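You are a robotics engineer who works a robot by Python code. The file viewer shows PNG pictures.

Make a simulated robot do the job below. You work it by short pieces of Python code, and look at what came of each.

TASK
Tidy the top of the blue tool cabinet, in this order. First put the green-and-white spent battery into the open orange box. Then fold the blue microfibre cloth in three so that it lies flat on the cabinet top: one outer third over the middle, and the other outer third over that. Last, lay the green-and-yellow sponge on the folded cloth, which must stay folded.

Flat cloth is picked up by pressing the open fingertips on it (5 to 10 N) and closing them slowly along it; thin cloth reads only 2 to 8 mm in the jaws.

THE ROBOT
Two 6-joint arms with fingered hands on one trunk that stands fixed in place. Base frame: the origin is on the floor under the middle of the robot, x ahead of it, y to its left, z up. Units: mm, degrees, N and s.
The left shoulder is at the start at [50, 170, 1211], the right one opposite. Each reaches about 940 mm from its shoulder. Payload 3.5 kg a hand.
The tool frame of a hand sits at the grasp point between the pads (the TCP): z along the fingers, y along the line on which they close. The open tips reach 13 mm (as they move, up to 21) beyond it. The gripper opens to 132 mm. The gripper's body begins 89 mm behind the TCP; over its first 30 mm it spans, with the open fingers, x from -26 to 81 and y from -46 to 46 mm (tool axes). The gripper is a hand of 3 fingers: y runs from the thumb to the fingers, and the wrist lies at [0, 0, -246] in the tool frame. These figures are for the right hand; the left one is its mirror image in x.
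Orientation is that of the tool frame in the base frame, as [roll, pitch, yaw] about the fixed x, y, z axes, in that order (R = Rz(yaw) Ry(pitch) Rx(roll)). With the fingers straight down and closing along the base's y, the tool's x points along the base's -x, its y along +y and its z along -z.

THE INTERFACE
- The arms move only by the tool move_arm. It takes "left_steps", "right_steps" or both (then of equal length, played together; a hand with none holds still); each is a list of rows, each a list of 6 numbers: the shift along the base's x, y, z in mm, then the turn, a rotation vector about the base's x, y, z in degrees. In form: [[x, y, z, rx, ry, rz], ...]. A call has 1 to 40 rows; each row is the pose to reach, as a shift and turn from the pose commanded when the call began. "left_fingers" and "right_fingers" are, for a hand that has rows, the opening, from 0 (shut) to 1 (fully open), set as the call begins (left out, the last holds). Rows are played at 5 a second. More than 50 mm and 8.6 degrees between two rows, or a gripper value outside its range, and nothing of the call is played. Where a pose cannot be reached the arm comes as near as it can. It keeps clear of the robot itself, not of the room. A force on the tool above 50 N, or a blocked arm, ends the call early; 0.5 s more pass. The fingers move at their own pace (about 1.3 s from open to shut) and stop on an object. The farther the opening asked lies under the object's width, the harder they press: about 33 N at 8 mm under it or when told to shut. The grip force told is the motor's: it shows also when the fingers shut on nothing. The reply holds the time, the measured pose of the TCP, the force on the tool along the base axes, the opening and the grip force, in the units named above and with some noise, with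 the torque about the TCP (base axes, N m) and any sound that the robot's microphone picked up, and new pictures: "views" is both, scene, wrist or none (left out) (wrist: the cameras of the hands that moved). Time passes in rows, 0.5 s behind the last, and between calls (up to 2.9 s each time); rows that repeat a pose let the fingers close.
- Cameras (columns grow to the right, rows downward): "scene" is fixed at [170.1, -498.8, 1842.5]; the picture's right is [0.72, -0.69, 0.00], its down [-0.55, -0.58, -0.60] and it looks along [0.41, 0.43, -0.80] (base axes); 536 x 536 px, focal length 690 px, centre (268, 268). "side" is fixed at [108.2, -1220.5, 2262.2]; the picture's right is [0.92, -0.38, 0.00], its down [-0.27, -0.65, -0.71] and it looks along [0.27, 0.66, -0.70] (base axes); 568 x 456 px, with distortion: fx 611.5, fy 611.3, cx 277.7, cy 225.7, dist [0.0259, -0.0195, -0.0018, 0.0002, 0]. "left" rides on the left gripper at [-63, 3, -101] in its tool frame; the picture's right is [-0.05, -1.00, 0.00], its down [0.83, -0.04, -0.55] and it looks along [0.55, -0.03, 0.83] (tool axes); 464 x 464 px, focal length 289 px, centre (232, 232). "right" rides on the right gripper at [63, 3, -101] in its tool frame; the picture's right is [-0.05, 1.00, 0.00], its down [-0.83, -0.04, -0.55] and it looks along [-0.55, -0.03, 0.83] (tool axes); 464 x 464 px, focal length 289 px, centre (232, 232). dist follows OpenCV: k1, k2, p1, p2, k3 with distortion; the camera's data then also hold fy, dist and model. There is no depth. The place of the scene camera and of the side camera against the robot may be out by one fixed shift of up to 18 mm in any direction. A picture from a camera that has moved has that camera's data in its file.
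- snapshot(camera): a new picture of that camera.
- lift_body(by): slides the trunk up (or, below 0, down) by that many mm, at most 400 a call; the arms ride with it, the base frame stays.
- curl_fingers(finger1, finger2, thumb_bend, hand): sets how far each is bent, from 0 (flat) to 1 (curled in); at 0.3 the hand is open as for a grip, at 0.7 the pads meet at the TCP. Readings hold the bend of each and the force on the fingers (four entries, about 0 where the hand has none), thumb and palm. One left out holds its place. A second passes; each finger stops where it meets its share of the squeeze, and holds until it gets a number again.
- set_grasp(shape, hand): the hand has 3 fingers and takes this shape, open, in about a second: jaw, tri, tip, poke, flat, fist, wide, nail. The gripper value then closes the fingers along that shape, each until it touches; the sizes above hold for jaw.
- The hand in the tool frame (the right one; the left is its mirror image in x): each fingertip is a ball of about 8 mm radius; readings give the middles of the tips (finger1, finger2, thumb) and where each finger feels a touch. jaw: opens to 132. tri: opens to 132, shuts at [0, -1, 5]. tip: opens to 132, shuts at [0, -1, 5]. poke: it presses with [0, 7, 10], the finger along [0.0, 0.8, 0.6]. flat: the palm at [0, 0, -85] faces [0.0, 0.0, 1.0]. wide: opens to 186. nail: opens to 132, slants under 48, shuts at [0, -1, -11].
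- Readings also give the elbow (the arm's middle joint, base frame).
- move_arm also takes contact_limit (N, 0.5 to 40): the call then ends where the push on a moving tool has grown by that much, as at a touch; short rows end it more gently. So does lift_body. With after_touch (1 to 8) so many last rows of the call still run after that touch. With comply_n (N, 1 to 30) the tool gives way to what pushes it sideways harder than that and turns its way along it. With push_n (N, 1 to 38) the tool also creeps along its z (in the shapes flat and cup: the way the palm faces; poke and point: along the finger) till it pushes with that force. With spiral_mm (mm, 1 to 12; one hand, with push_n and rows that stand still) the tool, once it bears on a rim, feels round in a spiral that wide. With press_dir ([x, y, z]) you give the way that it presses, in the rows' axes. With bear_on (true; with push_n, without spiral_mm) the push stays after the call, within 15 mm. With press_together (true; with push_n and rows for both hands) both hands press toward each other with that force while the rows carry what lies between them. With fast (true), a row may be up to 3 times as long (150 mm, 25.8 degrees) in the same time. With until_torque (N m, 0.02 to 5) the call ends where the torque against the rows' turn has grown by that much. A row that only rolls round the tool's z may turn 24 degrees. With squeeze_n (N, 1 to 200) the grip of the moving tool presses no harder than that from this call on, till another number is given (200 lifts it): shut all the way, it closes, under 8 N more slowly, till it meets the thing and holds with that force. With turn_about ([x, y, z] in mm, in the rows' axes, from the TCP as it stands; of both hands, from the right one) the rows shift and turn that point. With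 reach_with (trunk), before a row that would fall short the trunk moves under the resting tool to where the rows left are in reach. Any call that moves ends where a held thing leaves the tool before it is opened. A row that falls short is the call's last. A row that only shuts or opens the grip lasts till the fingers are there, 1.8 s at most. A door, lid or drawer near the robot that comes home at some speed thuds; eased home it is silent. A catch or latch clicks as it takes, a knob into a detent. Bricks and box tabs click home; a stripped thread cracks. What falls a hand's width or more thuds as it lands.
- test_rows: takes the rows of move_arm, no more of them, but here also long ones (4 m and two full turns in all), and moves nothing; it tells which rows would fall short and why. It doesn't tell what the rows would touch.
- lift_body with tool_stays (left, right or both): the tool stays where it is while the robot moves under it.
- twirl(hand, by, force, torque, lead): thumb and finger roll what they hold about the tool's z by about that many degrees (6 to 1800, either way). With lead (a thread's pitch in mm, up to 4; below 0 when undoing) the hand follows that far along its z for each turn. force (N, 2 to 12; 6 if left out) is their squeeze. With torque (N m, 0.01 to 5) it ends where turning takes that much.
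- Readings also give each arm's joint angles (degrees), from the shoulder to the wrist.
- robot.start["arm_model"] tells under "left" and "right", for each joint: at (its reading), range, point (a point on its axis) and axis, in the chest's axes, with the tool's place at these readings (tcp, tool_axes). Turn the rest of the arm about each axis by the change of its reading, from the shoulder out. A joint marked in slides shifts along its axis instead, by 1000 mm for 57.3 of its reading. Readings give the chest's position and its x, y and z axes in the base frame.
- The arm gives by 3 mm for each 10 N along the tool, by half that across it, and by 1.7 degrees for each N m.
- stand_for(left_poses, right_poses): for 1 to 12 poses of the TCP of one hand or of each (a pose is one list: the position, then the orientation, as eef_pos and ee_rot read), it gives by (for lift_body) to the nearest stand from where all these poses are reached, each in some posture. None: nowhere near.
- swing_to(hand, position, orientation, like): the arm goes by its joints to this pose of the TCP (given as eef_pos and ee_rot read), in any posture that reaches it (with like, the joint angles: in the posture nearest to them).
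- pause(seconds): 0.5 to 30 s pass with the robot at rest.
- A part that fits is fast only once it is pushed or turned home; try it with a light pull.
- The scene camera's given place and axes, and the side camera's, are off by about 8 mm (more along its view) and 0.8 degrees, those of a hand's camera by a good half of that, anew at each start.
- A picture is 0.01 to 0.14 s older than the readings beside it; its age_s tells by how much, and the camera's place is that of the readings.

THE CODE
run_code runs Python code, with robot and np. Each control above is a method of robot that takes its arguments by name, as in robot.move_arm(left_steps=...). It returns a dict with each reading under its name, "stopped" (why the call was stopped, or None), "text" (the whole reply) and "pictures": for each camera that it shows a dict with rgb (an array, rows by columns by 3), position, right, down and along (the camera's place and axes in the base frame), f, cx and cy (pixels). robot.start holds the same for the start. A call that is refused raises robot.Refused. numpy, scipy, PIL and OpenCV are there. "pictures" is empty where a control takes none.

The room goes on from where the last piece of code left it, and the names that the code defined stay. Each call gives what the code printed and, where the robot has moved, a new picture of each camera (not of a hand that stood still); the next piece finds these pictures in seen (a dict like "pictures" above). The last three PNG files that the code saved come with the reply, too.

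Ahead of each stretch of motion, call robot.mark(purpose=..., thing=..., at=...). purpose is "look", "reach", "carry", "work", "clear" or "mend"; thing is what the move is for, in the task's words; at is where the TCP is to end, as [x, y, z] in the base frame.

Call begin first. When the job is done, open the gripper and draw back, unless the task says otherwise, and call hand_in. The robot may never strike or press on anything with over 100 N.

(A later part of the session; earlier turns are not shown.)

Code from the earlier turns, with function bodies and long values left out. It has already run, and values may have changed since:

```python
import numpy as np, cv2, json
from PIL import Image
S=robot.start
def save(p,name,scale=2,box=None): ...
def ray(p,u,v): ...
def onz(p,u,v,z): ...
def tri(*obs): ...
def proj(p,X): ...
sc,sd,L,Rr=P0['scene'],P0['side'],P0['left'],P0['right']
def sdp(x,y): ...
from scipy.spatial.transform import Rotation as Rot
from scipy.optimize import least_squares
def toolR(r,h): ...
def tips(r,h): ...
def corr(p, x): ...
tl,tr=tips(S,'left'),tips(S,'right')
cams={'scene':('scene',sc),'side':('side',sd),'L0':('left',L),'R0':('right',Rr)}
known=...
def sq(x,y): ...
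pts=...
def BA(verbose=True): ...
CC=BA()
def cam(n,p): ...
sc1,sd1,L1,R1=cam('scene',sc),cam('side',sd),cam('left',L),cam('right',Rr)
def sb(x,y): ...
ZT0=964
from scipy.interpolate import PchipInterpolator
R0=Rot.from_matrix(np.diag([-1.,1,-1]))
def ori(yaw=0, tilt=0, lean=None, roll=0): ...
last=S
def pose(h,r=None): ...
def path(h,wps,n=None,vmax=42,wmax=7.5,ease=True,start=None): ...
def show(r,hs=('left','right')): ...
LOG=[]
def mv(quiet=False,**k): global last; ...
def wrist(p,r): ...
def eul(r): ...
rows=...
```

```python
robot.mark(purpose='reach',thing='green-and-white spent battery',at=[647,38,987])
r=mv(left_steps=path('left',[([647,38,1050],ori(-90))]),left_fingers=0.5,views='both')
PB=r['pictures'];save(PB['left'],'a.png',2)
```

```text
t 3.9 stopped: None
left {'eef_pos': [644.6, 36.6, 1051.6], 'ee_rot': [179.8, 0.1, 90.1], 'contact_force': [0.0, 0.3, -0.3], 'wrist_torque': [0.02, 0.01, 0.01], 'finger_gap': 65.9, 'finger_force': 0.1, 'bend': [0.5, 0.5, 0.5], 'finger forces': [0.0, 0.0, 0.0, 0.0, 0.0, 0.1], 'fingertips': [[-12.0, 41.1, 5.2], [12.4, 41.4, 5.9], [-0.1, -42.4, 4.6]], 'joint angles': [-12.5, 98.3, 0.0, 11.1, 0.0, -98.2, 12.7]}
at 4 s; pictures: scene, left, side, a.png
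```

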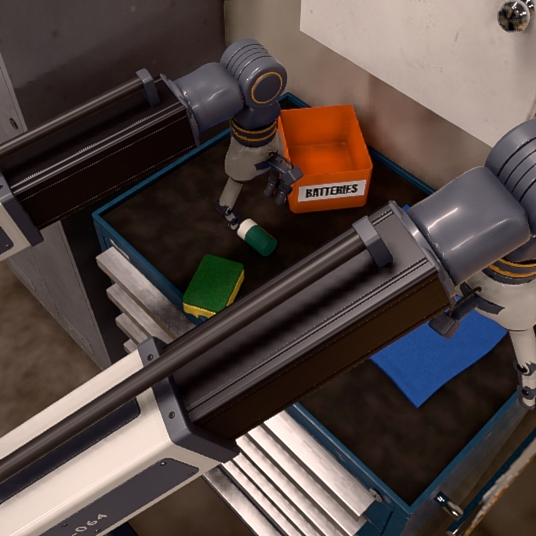

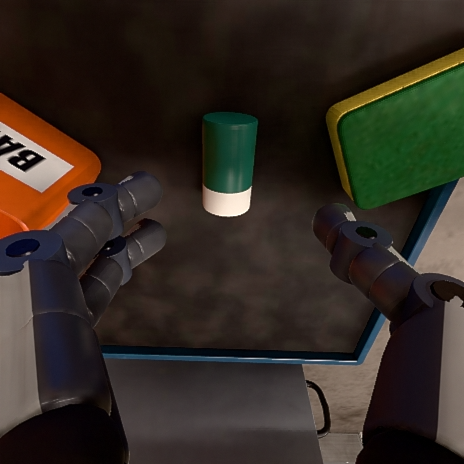

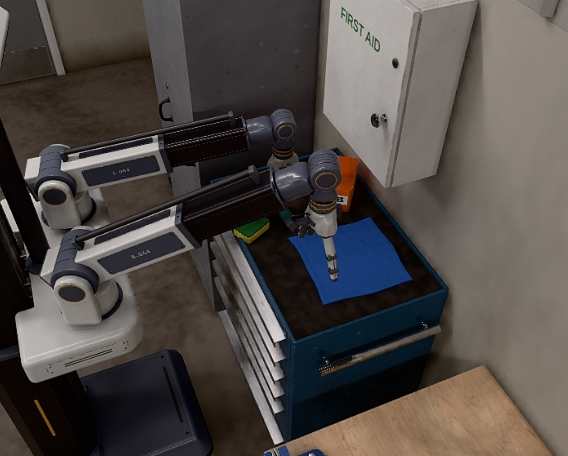

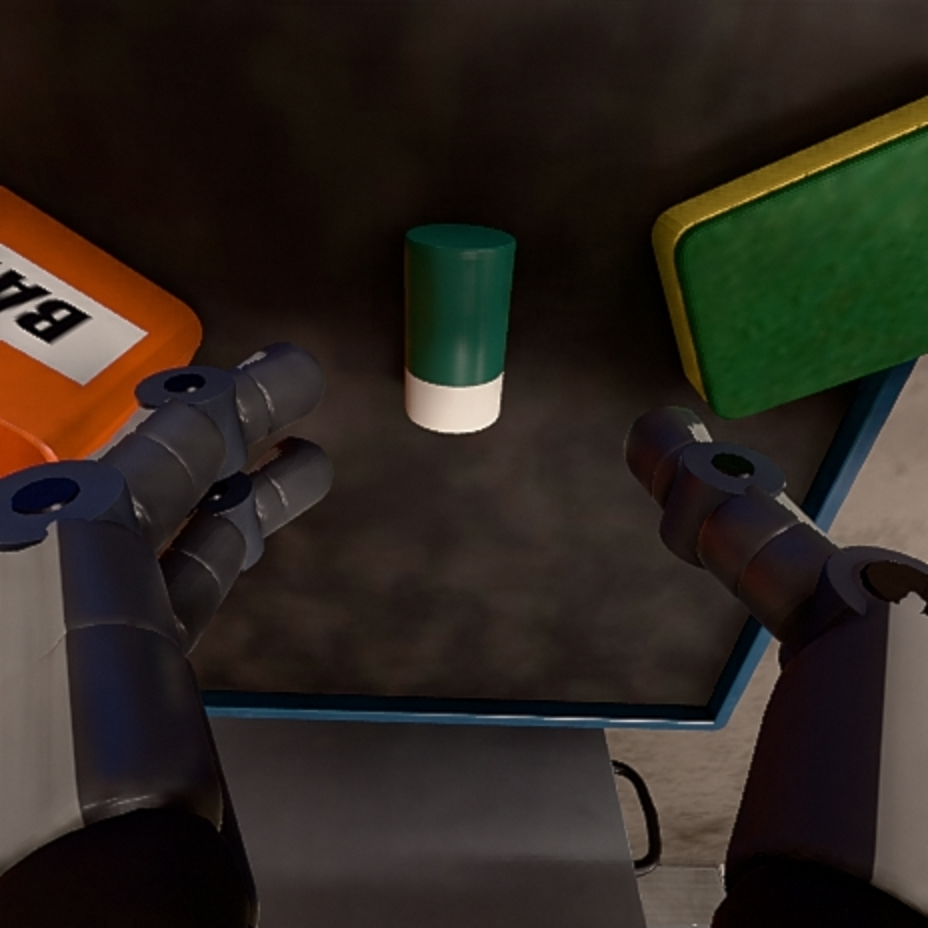

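```python
cams['L1']=('left',PB['left'])
pts['bat']=([('scene',257,237),('L0',338.5,115),('L1',228.7,165)],None)
pts['cab_nl']=([('scene',93,215),('L0',153,221),sq(43,283),('L1',362.5,365)],1)
t=tips(last,'left')
CC=BA()
sc1,sd1,L1,R1=cam('scene',sc),cam('side',sd),cam('left',L),cam('right',Rr)
Lb=cam('left',PB['left'])
print(proj(Lb,t)*2)
for uv in [(405,243),(517,246),(405,400),(502,402)]: print(onz(Lb,uv[0]/2,uv[1]/2,981).round(1))
print(tri((Lb,100,166),(L1,345,23.5)))
# sponge top corners
print(tri((Lb,340,117),(L1,280+455/6,1028/6)), tri((Lb,360,210),(L1,280+155/6,1128/6)))
```

```text
[[-9.930e+00 -1.057e+01  1.718e+01  1.000e-01  1.200e-01 -1.000e-02]
 [ 2.180e+00 -9.910e+00  1.588e+01 -4.800e-01 -9.000e-02  2.000e-01]
 [-1.860e+00 -1.500e-01 -2.970e+00 -1.600e-01  2.000e-02  3.000e-02]
 [-6.300e-01  3.120e+00  7.090e+00 -3.900e-01 -4.000e-02 -5.000e-02]] [964.6 970.3] 10.85023461928596 1.7727532239562067
cl_nr [ 609.7 -323.4  964.6]
cl_fr [ 873.8 -337.   964.5]
cl_nl [619.  -60.8 964.8]
cl_fl [885.7 -75.3 964.6]
cab_nr [ 489.9 -407.   970.4]
cab_fr [ 940.3 -407.6  970.4]
cab_nl [488.7 265.5 970.1]
cab_fl [943.5 264.8 970.4]
bat [648.3  36.9 980.8]
fa [ 795.   100.7 1257.8]
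box_tr [ 922.6   91.8 1056.5]
box_nr [ 845.2  -23.2 1042.6]
[[274.52776551 380.10504719]
 [288.15224823 475.14230626]
 [662.78201881 447.18562634]]
[664.5  11.5 981. ]
[632.2  10.7 981. ]
[664.8  62.3 981. ]
[632.1  61.4 981. ]
(array([734.3,  47.5, 967.7]), [0.9, 0.9])
(array([588.7,   2.9, 992.6]), [1.4, 1.4]) (array([561.3,  59.3, 990.6]), [0.3, 0.3])
at 4 s; pictures: none, as the robot has not moved
```

```python
r=mv(left_steps=path('left',[([648.4,37,984],ori(-90))],n=5))
r=mv(left_steps=[[0]*6]*4,left_fingers=0.17,squeeze_n=18,views='wrist')
```

```text
t 5.3 stopped: None
left {'eef_pos': [648.9, 39.1, 984.7], 'ee_rot': [179.9, 0.1, 90.1], 'contact_force': [0.3, -0.2, 0.6], 'wrist_torque': [-0.03, -0.02, 0.0], 'finger_gap': 65.9, 'finger_force': 0.1, 'bend': [0.5, 0.5, 0.5], 'finger forces': [0.0, 0.1, 0.0, 0.1, 0.1, 0.1], 'fingertips': [[-12.0, 41.1, 5.2], [12.4, 41.4, 5.9], [-0.1, -42.4, 4.6]], 'joint angles': [-12.3, 92.0, 0.0, 11.0, 0.0, -91.9, 12.5]}
t 7.1 stopped: None
left {'eef_pos': [648.8, 39.0, 984.7], 'ee_rot': [179.9, 0.1, 90.1], 'contact_force': [-0.4, 0.4, 0.4], 'wrist_torque': [-0.01, 0.01, -0.03], 'finger_gap': 28.9, 'finger_force': 18.6, 'bend': [0.62, 0.62, 0.62], 'finger forces': [7.9, 7.9, 0.0, 0.1, 15.4, 0.0], 'fingertips': [[-12.3, 21.8, 5.3], [12.4, 21.7, 5.9], [-0.4, -21.8, 4.0]], 'joint angles': [-12.3, 92.0, 0.0, 11.0, 0.0, -91.9, 12.5]}
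at 7 s; pictures: scene, left, side
```

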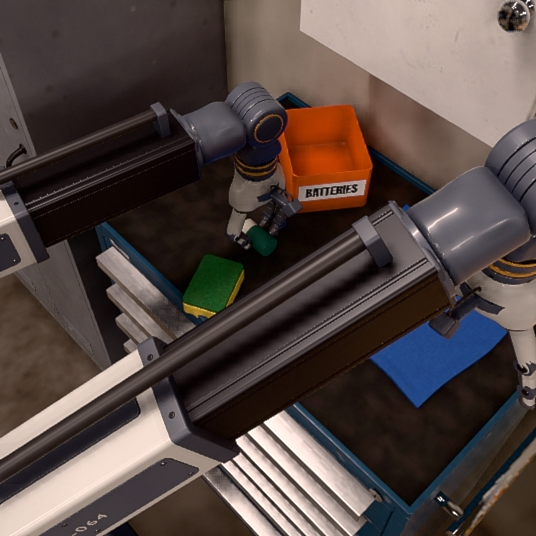

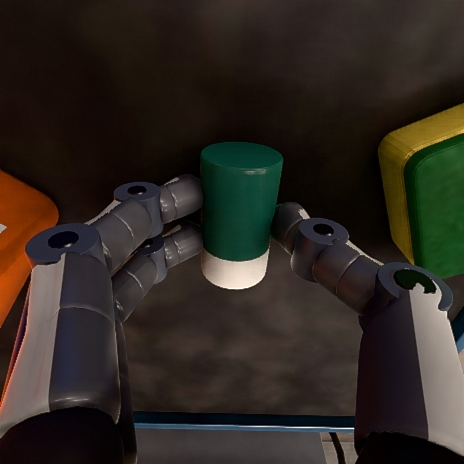

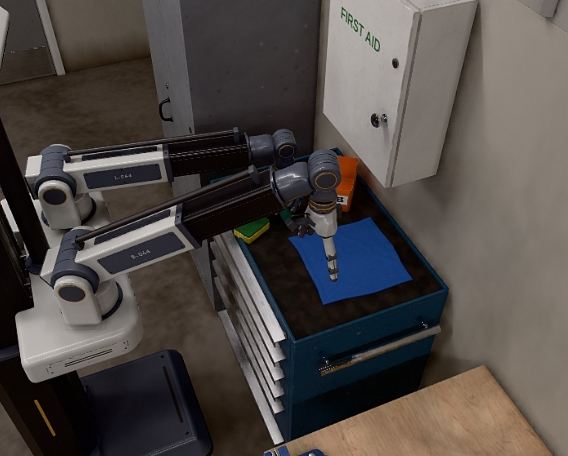

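```python
def handpts(h,gap=30,extra=None):
    s=-1 if h=='left' else 1
    Q=[];g=gap/2+8
    for x,sg in((12,1),(-12,1),(0,-1)):
        ch=np.array([[x,sg*g,5],[x,sg*(g+12),-15],[x,sg*(32+g*0.5),-48],[x,sg*32,-92]])
        for a,b in zip(ch[:-1],ch[1:]):
            for t in np.linspace(0,1,4): Q.append([*(a+(b-a)*t),11])
    for z in(-95,-115,-135):
        for x in(-20,20):
            for y in(-38,0,38):Q.append([x,y,z,9])
    for z in(-150,-170,-190,-210):Q.append([0,0,z,40])
    Q.append([0,0,-246,55])
    Q+= [[s*63,3,-108,24],[s*45,0,-125,20]]
    if extra is not None: Q+=extra
    return np.array(Q,float)
def dbox(X,c,half,yaw=0):
    Y=Rot.from_euler('z',-yaw,degrees=True).apply(X-np.array(c));d=np.abs(Y)-np.array(half)
    return np.linalg.norm(np.maximum(d,0),axis=1)+np.minimum(d.max(1),0)
BC=np.array([833,73,1007.]);u=np.array([np.cos(np.radians(-35)),np.sin(np.radians(-35)),0]);v=np.array([-u[1],u[0],0])
def clear(p,r,Q):
    X=p+r.apply(Q[:,:3]);o={}
    o['fa']=(dbox(X,[875,-80,1558],[80,182,300])-Q[:,3]).min()
    o['box']=min((dbox(X,BC+s*a*n,hh,-35)-Q[:,3]).min() for s in(-1,1) for a,n,hh in((63,u,[1.5,79,43]),(78,v,[64,1.5,43])))
    o['z']=(X[:,2]-Q[:,3]).min()
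    return {k:round(float(x)) for k,x in o.items()}
def rowposes(h,rows,start=None):
    p0,r0=start or pose(h)
    return [(p0+np.array(w[:3]),Rot.from_rotvec(w[3:],degrees=True)*r0) for w in rows]
bat=[[x,0,4,17] for x in(-22,-10,0,10,22)]
Q=handpts('left',30,bat)
E=BC+14*u-4*v;print(E)
rows=path('left',[([655,42,1050],ori(-85,3)),([715,65,1100],ori(-60,16)),([795,78,1092],ori(-38,30)),([830,69,1050],ori(-35,32))])
for p,r_ in rowposes('left',rows): print(p.round(),clear(p,r_,Q),wrist(p,r_).round(),np.linalg.norm(wrist(p,r_)-[50,170,1211]).round())
for z in(1030,1010,1000):
    p=np.array([E[0],E[1],z]);r_=ori(-35,32);print(p,clear(p,r_,Q),clear(p,r_,handpts('left',55)),np.linalg.norm(wrist(p,r_)-[50,170,1211]).round())
```

```text
[ 842.17382287   61.69332171 1007.        ]
[ 650.   40. 1007.] {'fa': 91, 'box': 32, 'z': 986} [ 649.   43. 1253.] 614.0
[ 652.   41. 1034.] {'fa': 89, 'box': 37, 'z': 1013} [ 651.   49. 1280.] 617.0
[ 657.   43. 1055.] {'fa': 85, 'box': 37, 'z': 1033} [ 655.   58. 1301.] 622.0
[ 666.   47. 1072.] {'fa': 79, 'box': 36, 'z': 1049} [ 661.   73. 1317.] 628.0
[ 682.   54. 1087.] {'fa': 71, 'box': 33, 'z': 1063} [ 669.   92. 1330.] 635.0
[ 700.   61. 1097.] {'fa': 61, 'box': 37, 'z': 1071} [ 676.  111. 1337.] 641.0
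[ 720.   66. 1100.] {'fa': 44, 'box': 34, 'z': 1073} [ 682.  127. 1335.] 646.0
[ 740.   71. 1099.] {'fa': 30, 'box': 28, 'z': 1070} [ 685.  140. 1328.] 646.0
[ 762.   75. 1097.] {'fa': 19, 'box': 19, 'z': 1067} [ 687.  150. 1319.] 646.0
[ 783.   78. 1094.] {'fa': 16, 'box': 13, 'z': 1063} [ 692.  153. 1310.] 650.0
[ 802.   77. 1088.] {'fa': 21, 'box': 12, 'z': 1057} [ 702.  153. 1300.] 659.0
[ 818.   73. 1068.] {'fa': 30, 'box': 15, 'z': 1036} [ 714.  148. 1278.] 667.0
[ 830.   69. 1050.] {'fa': 28, 'box': 25, 'z': 1018} [ 723.  144. 1259.] 675.0
[ 842.17382287   61.69332171 1030.        ] {'fa': 17, 'box': 10, 'z': 998} {'fa': 17, 'box': 13, 'z': 1008} 687.0
[ 842.17382287   61.69332171 1010.        ] {'fa': 24, 'box': 10, 'z': 978} {'fa': 24, 'box': 12, 'z': 988} 686.0
[ 842.17382287   61.69332171 1000.        ] {'fa': 30, 'box': 10, 'z': 968} {'fa': 30, 'box': 12, 'z': 978} 686.0
at 7 s; pictures: none, as the robot has not moved
```

```python
robot.mark(purpose='carry',thing='green-and-white spent battery',at=[840,63,1000])
rows=path('left',[([655,42,1050],ori(-85,3)),([712,65,1102],ori(-60,17)),([790,80,1096],ori(-38,31)),([824,71,1062],ori(-35,32))],vmax=36,wmax=6.5)
r=mv(left_steps=rows,views='both')
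PC=r['pictures'];save(PC['left'],'a.png',2);save(PC['scene'],'b.png',4,(200,0,440,260))
```

```text
t 10.5 stopped: None
left {'eef_pos': [824.9, 69.1, 1060.2], 'ee_rot': [-179.6, 31.4, 144.7], 'contact_force': [0.9, 0.3, -1.7], 'wrist_torque': [0.04, -0.01, 0.03], 'finger_gap': 28.7, 'finger_force': 17.7, 'bend': [0.62, 0.62, 0.62], 'finger forces': [8.0, 7.9, 0.0, 0.1, 15.0, 0.0], 'fingertips': [[-12.3, 21.8, 5.3], [12.4, 21.7, 5.9], [0.3, -21.2, 5.0]], 'joint angles': [-2.0, 95.4, 0.0, 14.4, 18.3, -69.4, 54.0]}
at 10 s; pictures: scene, left, side, a.png, b.png
```

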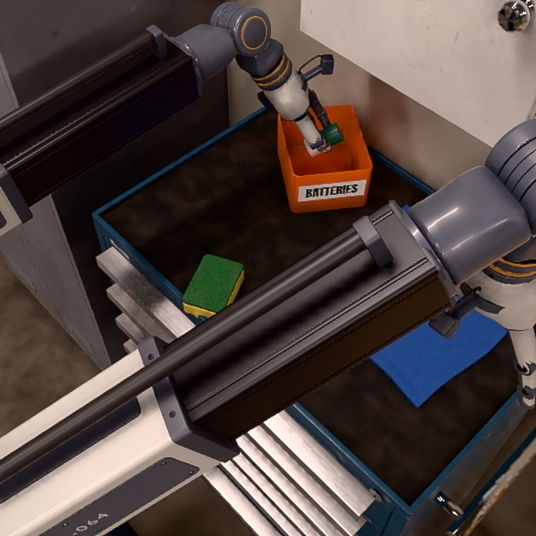

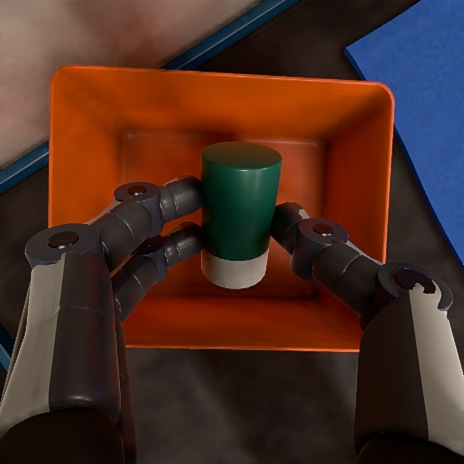

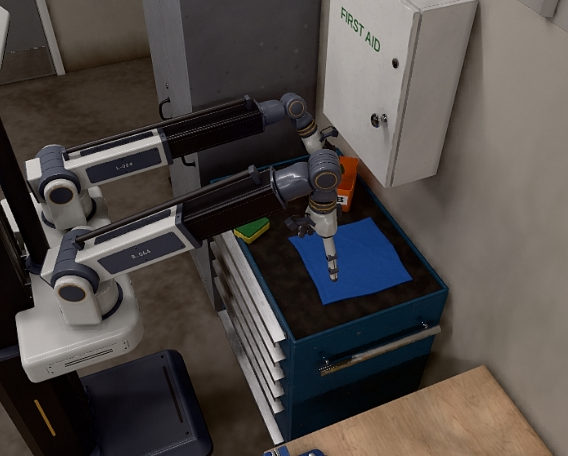

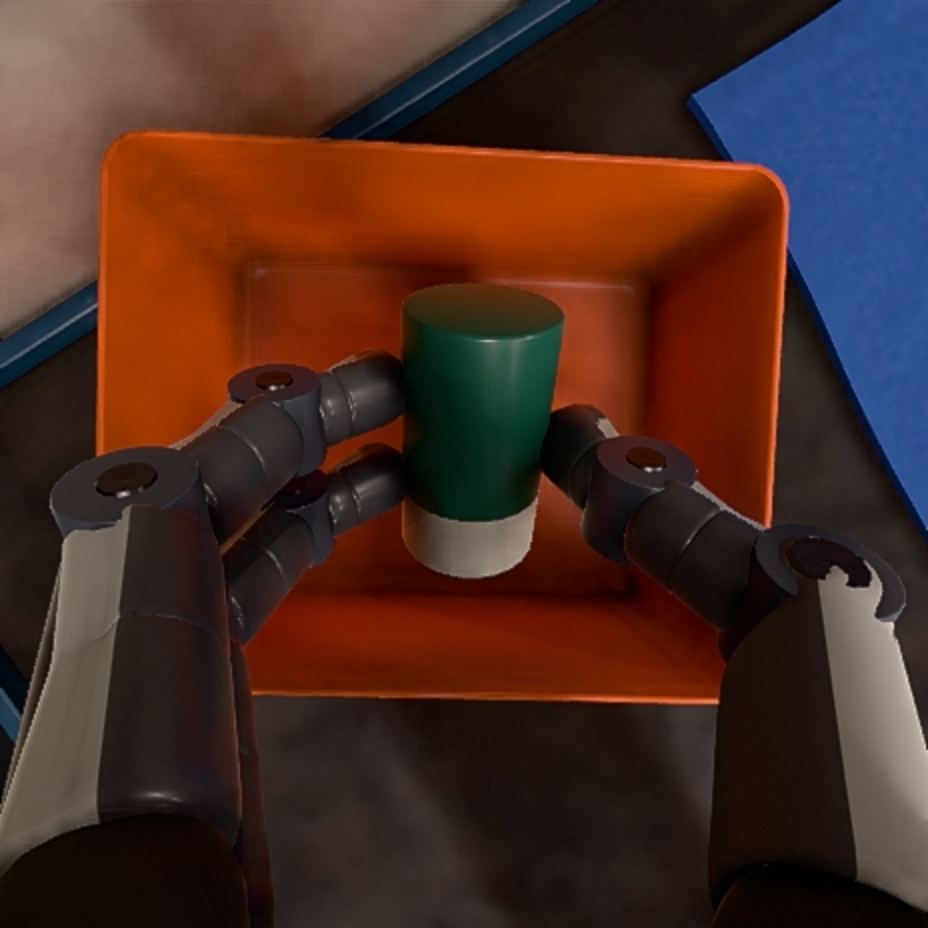

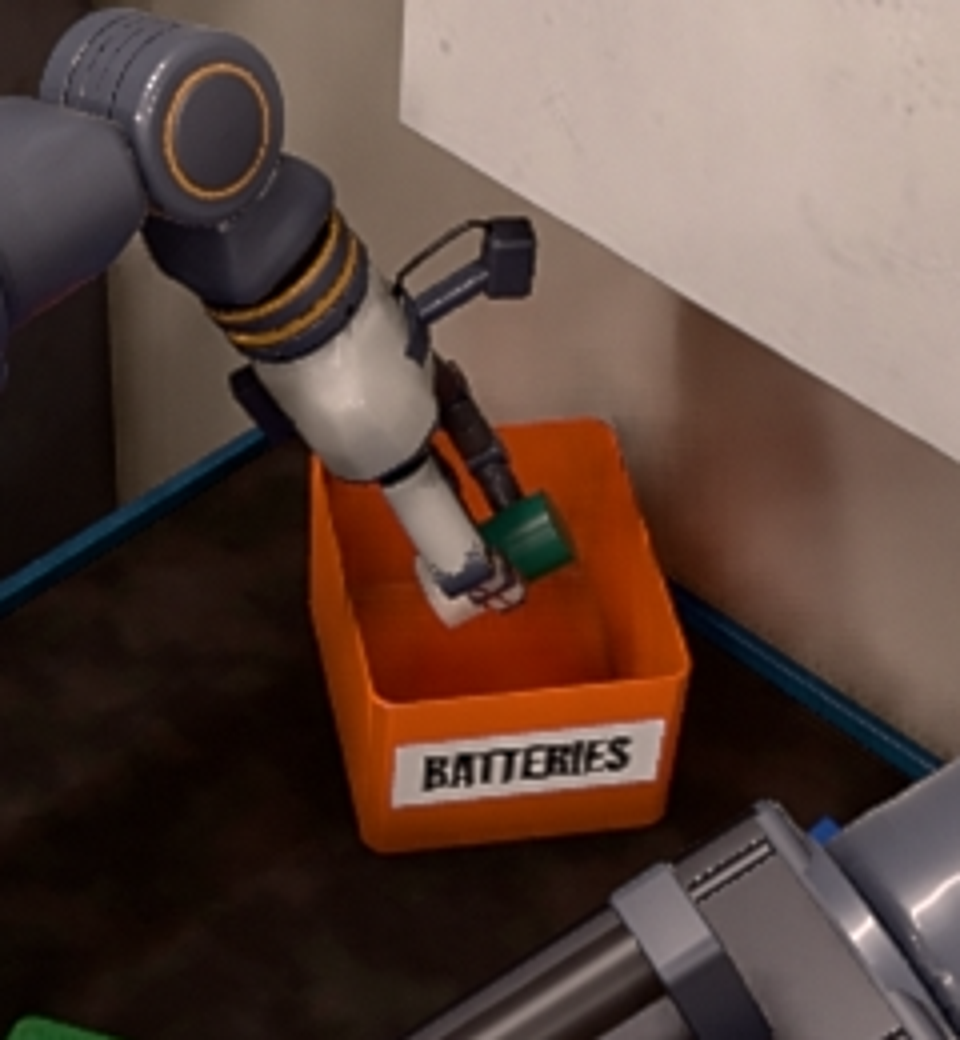

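```python
Lc=cam('left',PC['left'])
for uv in [(103,128),(792,170),(765,703),(250,694)]:
    p=onz(Lc,uv[0]/2,uv[1]/2,1050);print(p.round(),((p-BC)@u).round(),((p-BC)@v).round())
print('cloth fl',onz(Lc,346,48,965))
rows=path('left',[([838,66,1025],ori(-35,32)),([841,64,997],ori(-35,32))],vmax=7,ease=False)
r=mv(left_steps=rows,contact_limit=2.5,views='wrist')
```

```text
[ 927.   97. 1050.] 63.0 74.0
[ 837.  -29. 1050.] 62.0 -81.0
[ 734.   42. 1050.] -63.0 -82.0
[ 804.  142. 1050.] -63.0 40.0
cloth fl [885.52230663 -75.52854778 965.        ]
t 14.0 stopped: stopped in row 10 (left hand): the force on the tool changed by as much as was asked; the commanded pose now lies on the row's line, as far along as the tool got
left {'eef_pos': [840.3, 65.5, 1000.1], 'ee_rot': [-179.9, 32.4, 145.5], 'contact_force': [-0.8, -0.8, 0.6], 'wrist_torque': [0.01, 0.04, 0.03], 'finger_gap': 28.7, 'finger_force': 18.1, 'bend': [0.62, 0.62, 0.62], 'finger forces': [7.8, 7.8, 0.0, 0.0, 15.6, 0.0], 'fingertips': [[-12.3, 21.8, 5.3], [12.4, 21.7, 5.9], [0.3, -21.2, 5.0]], 'joint angles': [-2.4, 89.9, 0.0, 15.0, 18.8, -63.0, 53.3]}
at 14 s; pictures: scene, left, side
```

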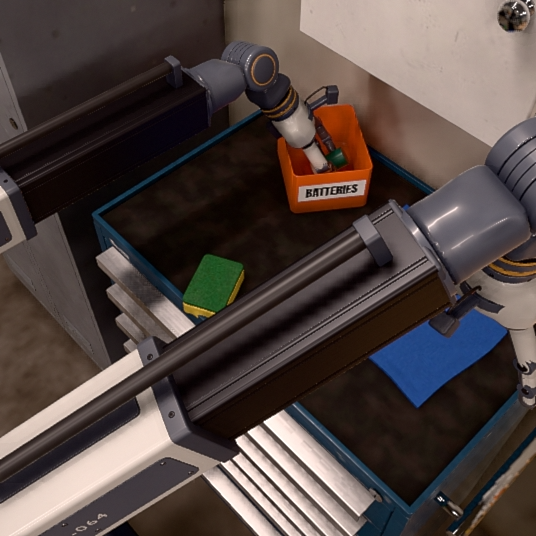

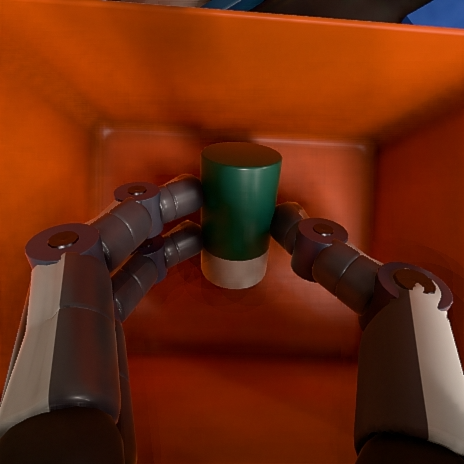

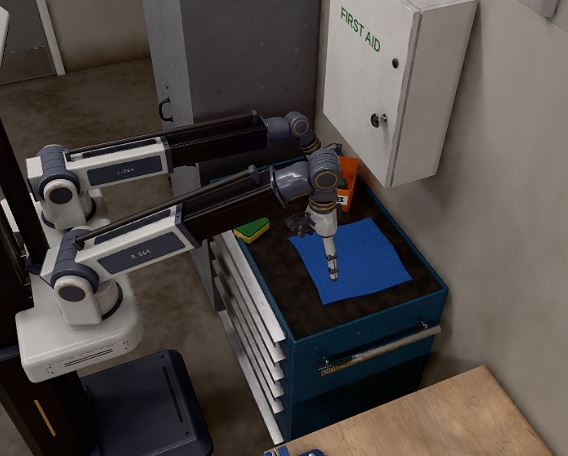

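```python
ims=[robot.snapshot(camera='right') for i in range(6)]
print(type(ims[0]),ims[0].keys())
def getp(r,n): return r['pictures'][n] if 'pictures' in r else r
ps=[getp(i,'right') for i in ims]
A=np.mean([p['rgb'].astype(float) for p in ps],0)
B=A[...,2]-A[...,0]
Rc=cam('right',ps[0])
import PIL.ImageDraw as D
near=[];side=[];far=[]
def cross(v):
    lo,hi=np.median(v[:3]),np.median(v[-3:]);w=np.clip((v-lo)/(hi-lo),0,1);return len(v)-w.sum()
for x in range(270,462):
    j=125+np.argmax(B[125:150,x]>45); near.append(onz(Rc,x+.5,j-5+cross(B[j-5:j+5,x]),966))
for y in range(138,287):
    j=245+np.argmax(B[y,245:280]>45); side.append(onz(Rc,j-5+cross(B[y,j-5:j+5]),y+.5,966))
near=np.array(near);side=np.array(side)
im=Image.new('RGB',(1300,800),'white');d=D.Draw(im)
for p in near: x=(p[1]+330)*4.5;y=200+(p[0]-615)*15;d.ellipse([x-2,y-2,x+2,y+2],fill='red')
for p in side: x=(p[0]-605)*4.5;y=600+(p[1]+332)*15;d.ellipse([x-2,y-2,x+2,y+2],fill='blue')
im.save('a.png')
G=np.clip((A[120:300,245:464,2]-90)*4,0,255).astype(np.uint8)
Image.fromarray(G).resize((219*5,180*5),Image.BICUBIC).save('b.png')
print(near[::12].round(1));print(side[::12].round(1))
```

```text
<class 'dict'> dict_keys(['stopped', 'text', 'taken', 'pictures'])
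[[ 609.  -319.   966. ]
 [ 611.1 -304.6  966. ]
 [ 613.6 -290.   966. ]
 [ 616.5 -275.4  966. ]
 [ 617.9 -260.8  966. ]
 [ 618.9 -246.2  966. ]
 [ 619.  -231.8  966. ]
 [ 619.2 -217.4  966. ]
 [ 619.4 -203.   966. ]
 [ 620.2 -188.6  966. ]
 [ 621.4 -174.   966. ]
 [ 622.6 -159.4  966. ]
 [ 624.  -144.7  966. ]
 [ 624.3 -130.3  966. ]
 [ 623.9 -116.3  966. ]
 [ 622.6 -102.6  966. ]]
[[ 615.9 -324.4  966. ]
 [ 630.7 -324.5  966. ]
 [ 646.2 -325.1  966. ]
 [ 662.5 -326.2  966. ]
 [ 679.6 -328.2  966. ]
 [ 697.5 -331.   966. ]
 [ 716.5 -334.1  966. ]
 [ 736.5 -336.8  966. ]
 [ 757.7 -338.6  966. ]
 [ 780.2 -338.6  966. ]
 [ 804.2 -337.7  966. ]
 [ 829.6 -336.5  966. ]
 [ 856.7 -337.2  966. ]]
at 14 s; pictures: a.png, b.png
```

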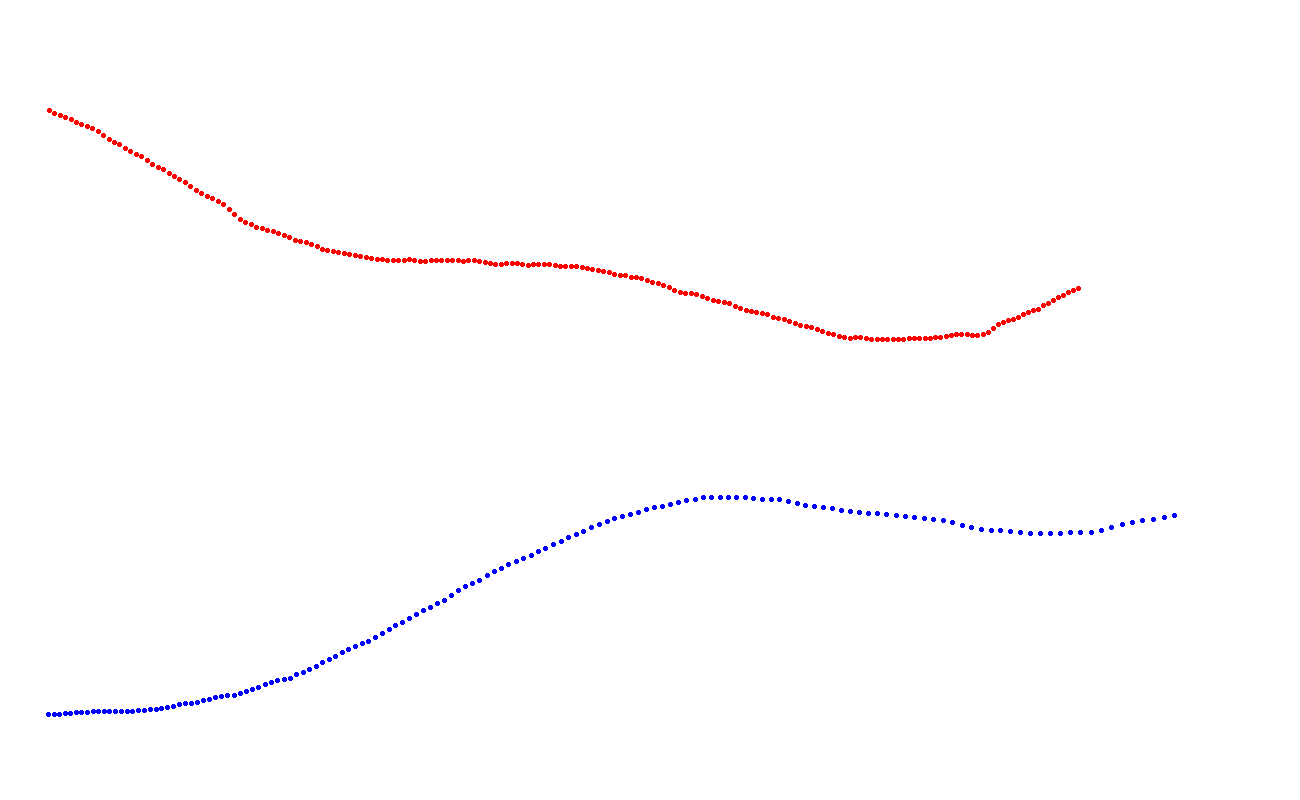

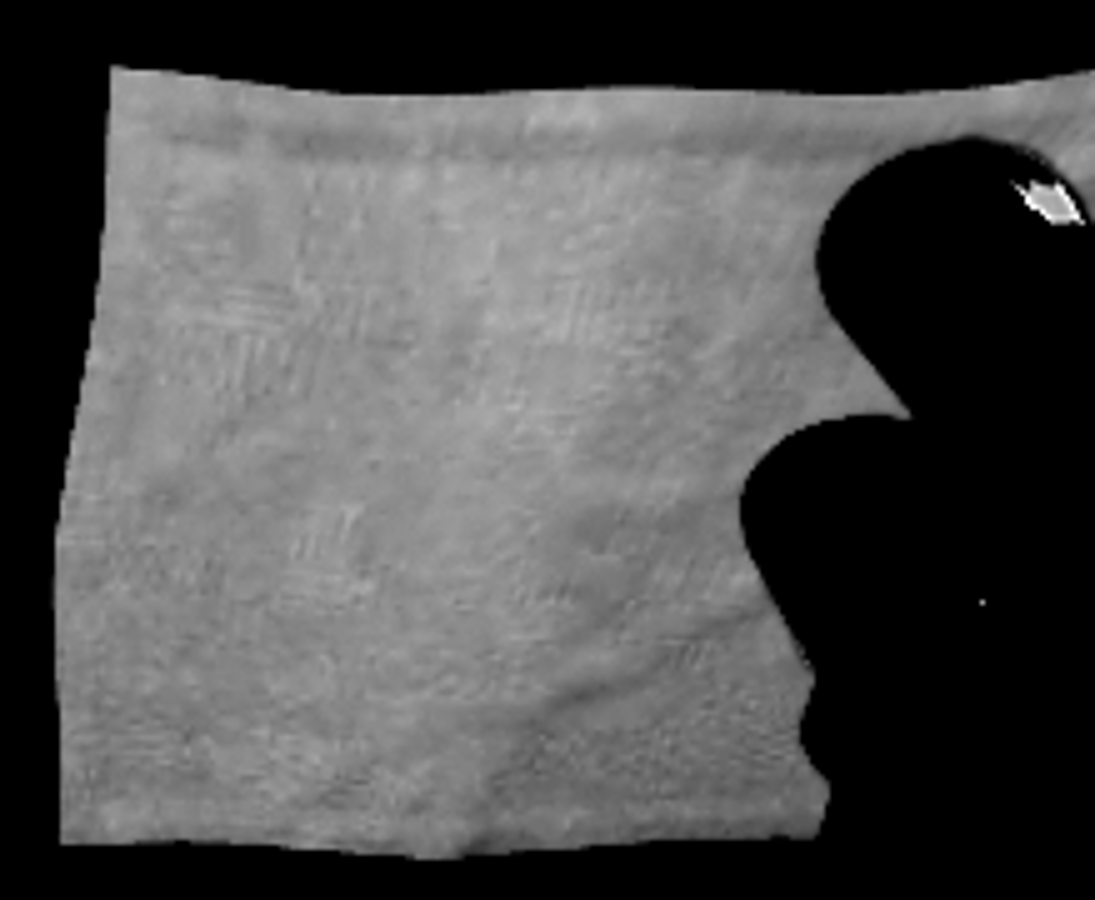

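```python
def both(lw,rw,**k):
    n=max(len(path('left',lw,**k)),len(path('right',rw,**k)))
    return path('left',lw,n=n,**k),path('right',rw,n=n,**k)
robot.mark(purpose='clear',thing='green-and-white spent battery',at=[790,80,1090])
rows=[[0]*6]*2+path('left',[([822,72,1052],ori(-35,32)),([790,80,1088],ori(-35,31))],vmax=30)
r=mv(left_steps=rows,left_fingers=0.36,squeeze_n=200,views='wrist')
save(r['pictures']['left'],'a.png',1.5)
lr,rr=both([([715,40,1100],ori(-22,16)),([645,-75,1070],ori(-6,3)),([632,-98,1020],ori(-3))],[([620,-292,1080],ori(-3)),([624,-287,1020],ori(-3))])
Q=handpts('left',36)
print([clear(p,r_,Q) for p,r_ in rowposes('left',lr)])
print(robot.test_rows(left_steps=lr,right_steps=rr)['text'])
robot.mark(purpose='reach',thing='blue microfibre cloth',at=[632,-98,980])
r=mv(left_steps=lr,right_steps=rr,left_fingers=0.26,right_fingers=0.26,views='both')
PD=r['pictures'];save(PD['left'],'b.png',2);save(PD['right'],'c.png',2)
```

```text
t 16.6 stopped: None
left {'eef_pos': [790.1, 80.7, 1087.8], 'ee_rot': [179.7, 31.3, 144.8], 'contact_force': [0.1, 0.7, 0.0], 'wrist_torque': [0.0, -0.02, -0.03], 'finger_gap': 47.9, 'finger_force': 0.0, 'bend': [0.56, 0.56, 0.56], 'finger forces': [0.1, 0.0, 0.1, 0.0, 0.0, 0.0], 'fingertips': [[-11.2, 31.7, 4.9], [12.2, 30.8, 3.9], [-0.1, -33.2, 3.9]], 'joint angles': [-1.5, 97.9, 0.0, 12.6, 17.4, -71.7, 54.8]}
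[{'fa': 19, 'box': 22, 'z': 1071}, {'fa': 22, 'box': 28, 'z': 1077}, {'fa': 31, 'box': 36, 'z': 1080}, {'fa': 45, 'box': 37, 'z': 1080}, {'fa': 63, 'box': 53, 'z': 1075}, {'fa': 82, 'box': 87, 'z': 1065}, {'fa': 99, 'box': 108, 'z': 1051}, {'fa': 108, 'box': 119, 'z': 1027}, {'fa': 108, 'box': 123, 'z': 1004}]
every row is in reach
left fingertips at the last pose, as now bent (base frame): [[646.0, -67.0, 1015.0], [622.0, -67.0, 1015.0], [630.0, -131.0, 1016.0]]
right fingertips at the last pose, as now bent (base frame): [[614.0, -213.0, 1016.0], [638.0, -214.0, 1017.0], [618.0, -362.0, 1018.0]]
t 19.5 stopped: None
left {'eef_pos': [631.4, -98.0, 1017.4], 'ee_rot': [180.0, -0.4, 176.7], 'contact_force': [-0.6, -0.2, 0.0], 'wrist_torque': [0.0, 0.01, 0.0], 'finger_gap': 33.3, 'finger_force': 0.0, 'bend': [0.59, 0.6, 0.6], 'finger forces': [0.0, 0.0, 0.1, 0.0, 0.0, 0.0], 'fingertips': [[-12.1, 25.4, 5.0], [12.8, 25.2, 5.7], [-0.1, -26.1, 3.9]], 'joint angles': [-24.7, 95.0, 0.0, 12.7, 0.1, -95.3, 111.4]}
right {'eef_pos': [623.1, -287.8, 1019.7], 'ee_rot': [179.9, -0.1, 176.9], 'contact_force': [-0.8, 0.0, 0.2], 'wrist_torque': [0.01, 0.04, 0.0], 'finger_gap': 34.1, 'finger_force': 0.0, 'bend': [0.6, 0.6, 0.6], 'finger forces': [0.1, 0.0, 0.0, 0.0, 0.0, 0.0], 'fingertips': [[12.6, 25.8, 4.9], [-12.2, 25.0, 4.8], [-0.2, -26.9, 4.0]], 'joint angles': [11.6, 95.6, 0.0, 9.5, 0.0, -95.6, -98.5]}
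at 20 s; pictures: scene, right, left, side, a.png, b.png, c.png
```

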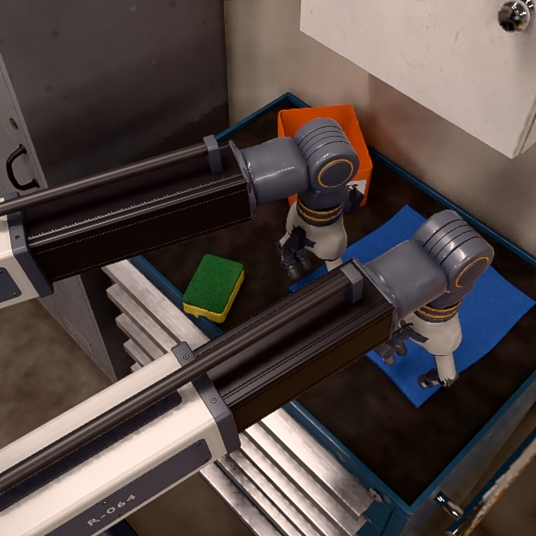

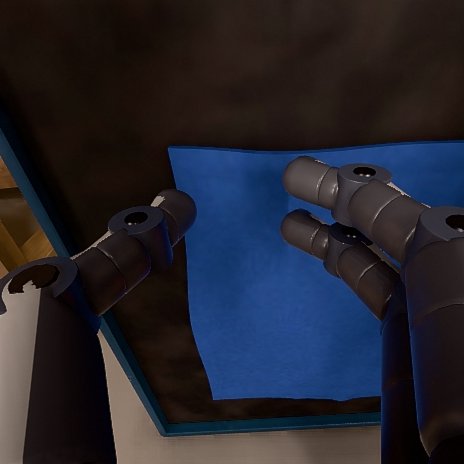

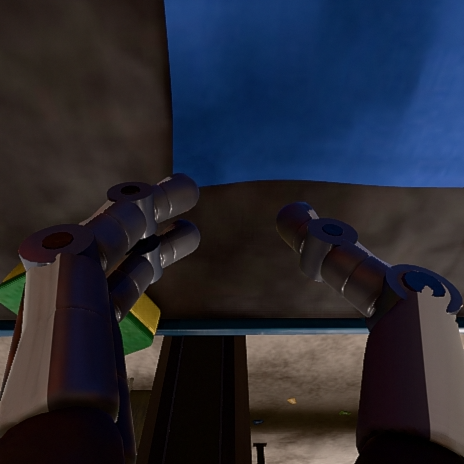

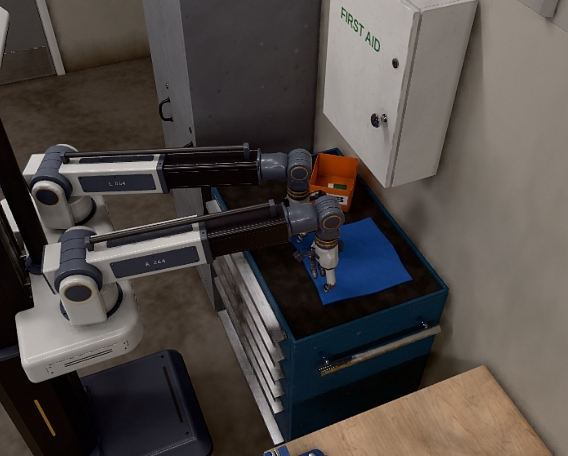

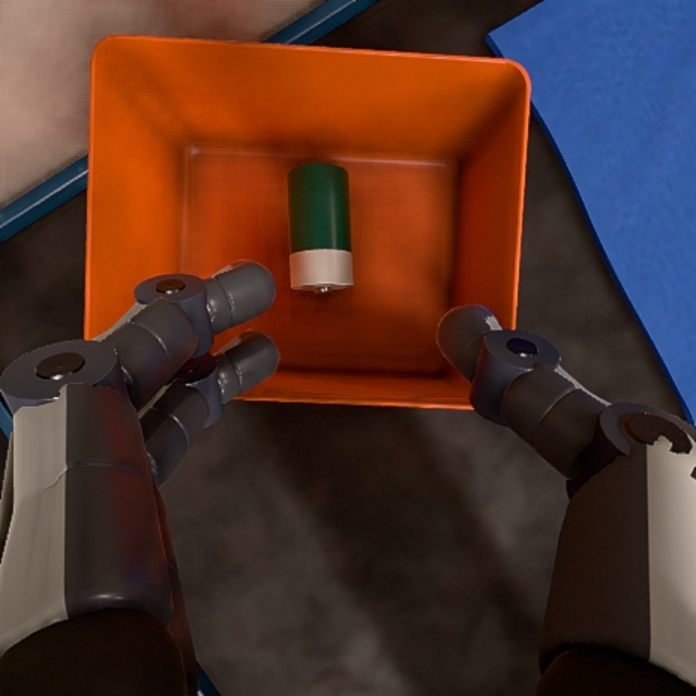

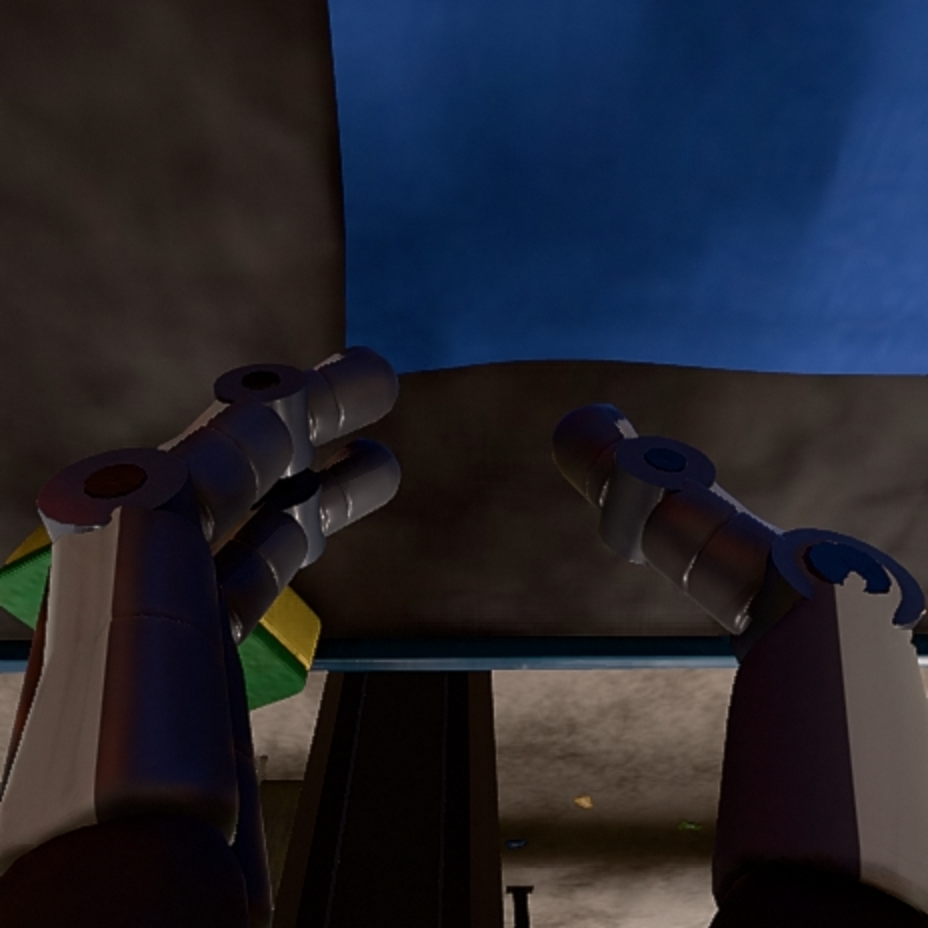

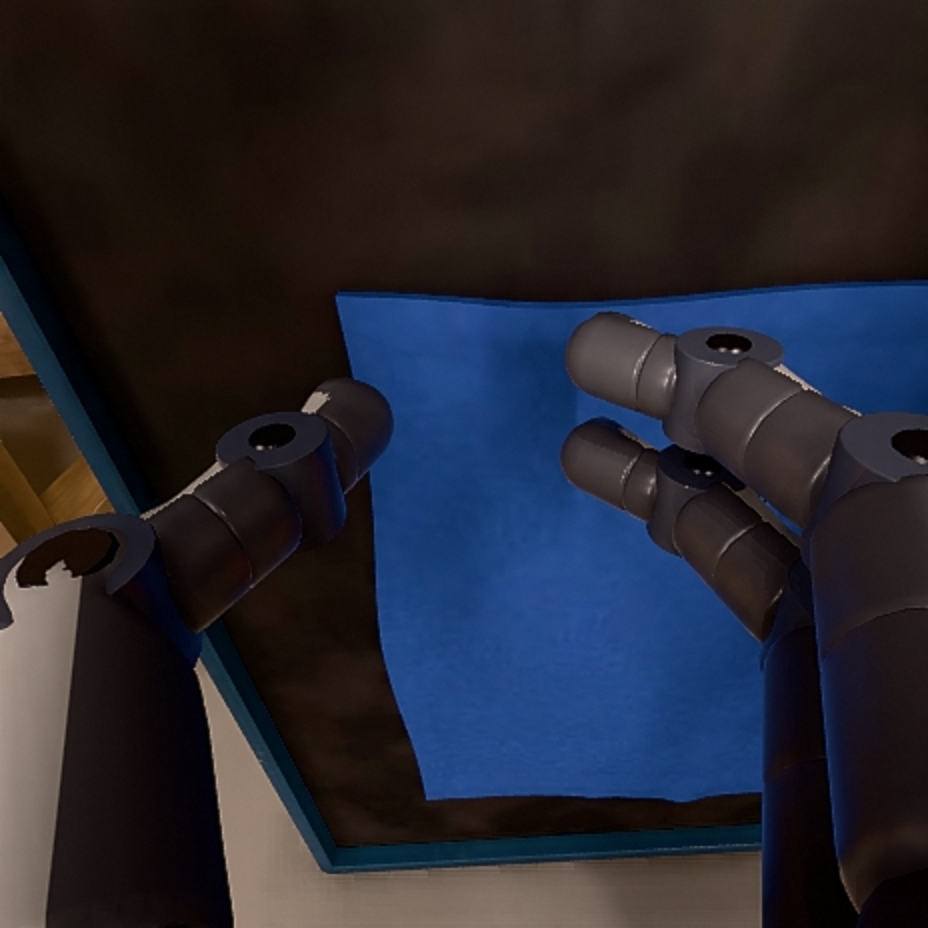

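```python
cams['R1']=('right',PD['right']);cams['L2']=('left',PC['left']);cams['L3']=('left',PD['left'])
pts['cl_nr']=([('scene',417.5,407),sq(495,779),('R0',267,133),('R1',168,147)],0)
pts['cl_fr']=([sq(850,678),('R0',256.5,289),('R1',213.3,400),('scene',535,303)],0)
pts['cl_fl']=([('side',220+902/6,100+701/6),('L2',346,48),('scene',408,205)],0)
pts['cl_nl']=([sq(354,511),('L0',405,141.5),('scene',288.5,289)],0)
pts['cab_fr']=([sq(992,712),('R0',218,318),('R1',163,437)],1)
CC=BA()
def topview(p,name,z=966,xr=(460,920),yr=(-420,100),s=2,gain=1.6,marks=(),grid=50):
    c=cam(name,p)
    xs=np.arange(xr[1],xr[0],-1/s);ys=np.arange(yr[1],yr[0],-1/s)
    X,Y=np.meshgrid(xs,ys,indexing='ij');W=np.c_[X.ravel(),Y.ravel(),np.full(X.size,z)]
    uv=proj(c,W).reshape(*X.shape,2).astype(np.float32)-0.5
    dep=((W-c['position'])@c['along']).reshape(X.shape)
    o=cv2.remap(np.asarray(p['rgb']).astype(np.uint8),uv[...,0].copy(),uv[...,1].copy(),cv2.INTER_CUBIC);o[dep<1]=0
    o=(255*np.clip(o/255.*gain,0,1)**0.85).astype(np.uint8)
    im=Image.fromarray(o);d=D.Draw(im,'RGBA')
    f=lambda x,y:((yr[1]-y)*s,(xr[1]-x)*s)
    for x in range(int(np.ceil(xr[0]/grid)*grid),xr[1],grid): d.line([f(x,yr[0]),f(x,yr[1])],fill=(255,255,255,70));d.text((2,f(x,0)[1]),str(x),fill='yellow')
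    for y in range(int(np.ceil(yr[0]/grid)*grid),yr[1],grid): d.line([f(xr[0],y),f(xr[1],y)],fill=(255,255,255,70));d.text((f(0,y)[0]+2,2),str(y),fill='yellow')
    for m in marks:
        a,b=f(m[0],m[1]);d.ellipse([a-2*s,b-2*s,a+2*s,b+2*s],outline='red',width=2)
    return im
def hcat(ims,name):
    W=sum(i.width for i in ims);H=max(i.height for i in ims);o=Image.new('RGB',(W,H));x=0
    for i in ims:o.paste(i,(x,0));x+=i.width
    o.save(name)
mk=np.vstack([tips(last,'left'),tips(last,'right')]);print(mk.round(1))
hcat([topview(PD['left'],'left',xr=(570,720),yr=(-190,-30),s=4,marks=mk,grid=20),topview(PD['right'],'right',xr=(570,720),yr=(-360,-200),s=4,marks=mk,grid=20)],'a.png')
topview(PD['scene'],'scene',marks=mk).save('b.png')
```

```text
[[-8.020e+00 -1.078e+01  1.740e+01  8.000e-02 -1.000e-02 -0.000e+00]
 [ 2.280e+00 -1.128e+01  1.361e+01 -5.400e-01 -9.000e-02  2.000e-01]
 [-2.660e+00 -6.000e-02 -3.930e+00 -1.000e-02  1.000e-02  0.000e+00]
 [-2.300e+00  2.190e+00  7.900e+00 -4.600e-01  1.400e-01  2.100e-01]] [963.4 968.5] 13.932090074322955 1.9759204861515542
cl_nr [ 610.1 -323.1  963.3]
cl_fr [ 874.  -337.4  963.4]
cl_nl [620.1 -60.9 963.6]
cl_fl [887.3 -76.9 963.5]
cab_nr [ 490.  -406.8  968.6]
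cab_fr [ 942.3 -406.5  968.3]
cab_nl [488.4 267.1 968.5]
cab_fl [944.  266.6 968.5]
bat [649.2  37.  979.1]
fa [ 796.   102.  1256.4]
box_tr [ 924.6   94.4 1053.3]
box_nr [ 846.8  -21.3 1039.8]
[[ 644.9  -73.3 1012.3]
 [ 620.   -72.1 1011.8]
 [ 630.  -124.1 1013.5]
 [ 611.9 -261.3 1014.9]
 [ 636.6 -263.5 1014.9]
 [ 621.8 -314.7 1015.7]]
at 20 s; pictures: a.png, b.png
```

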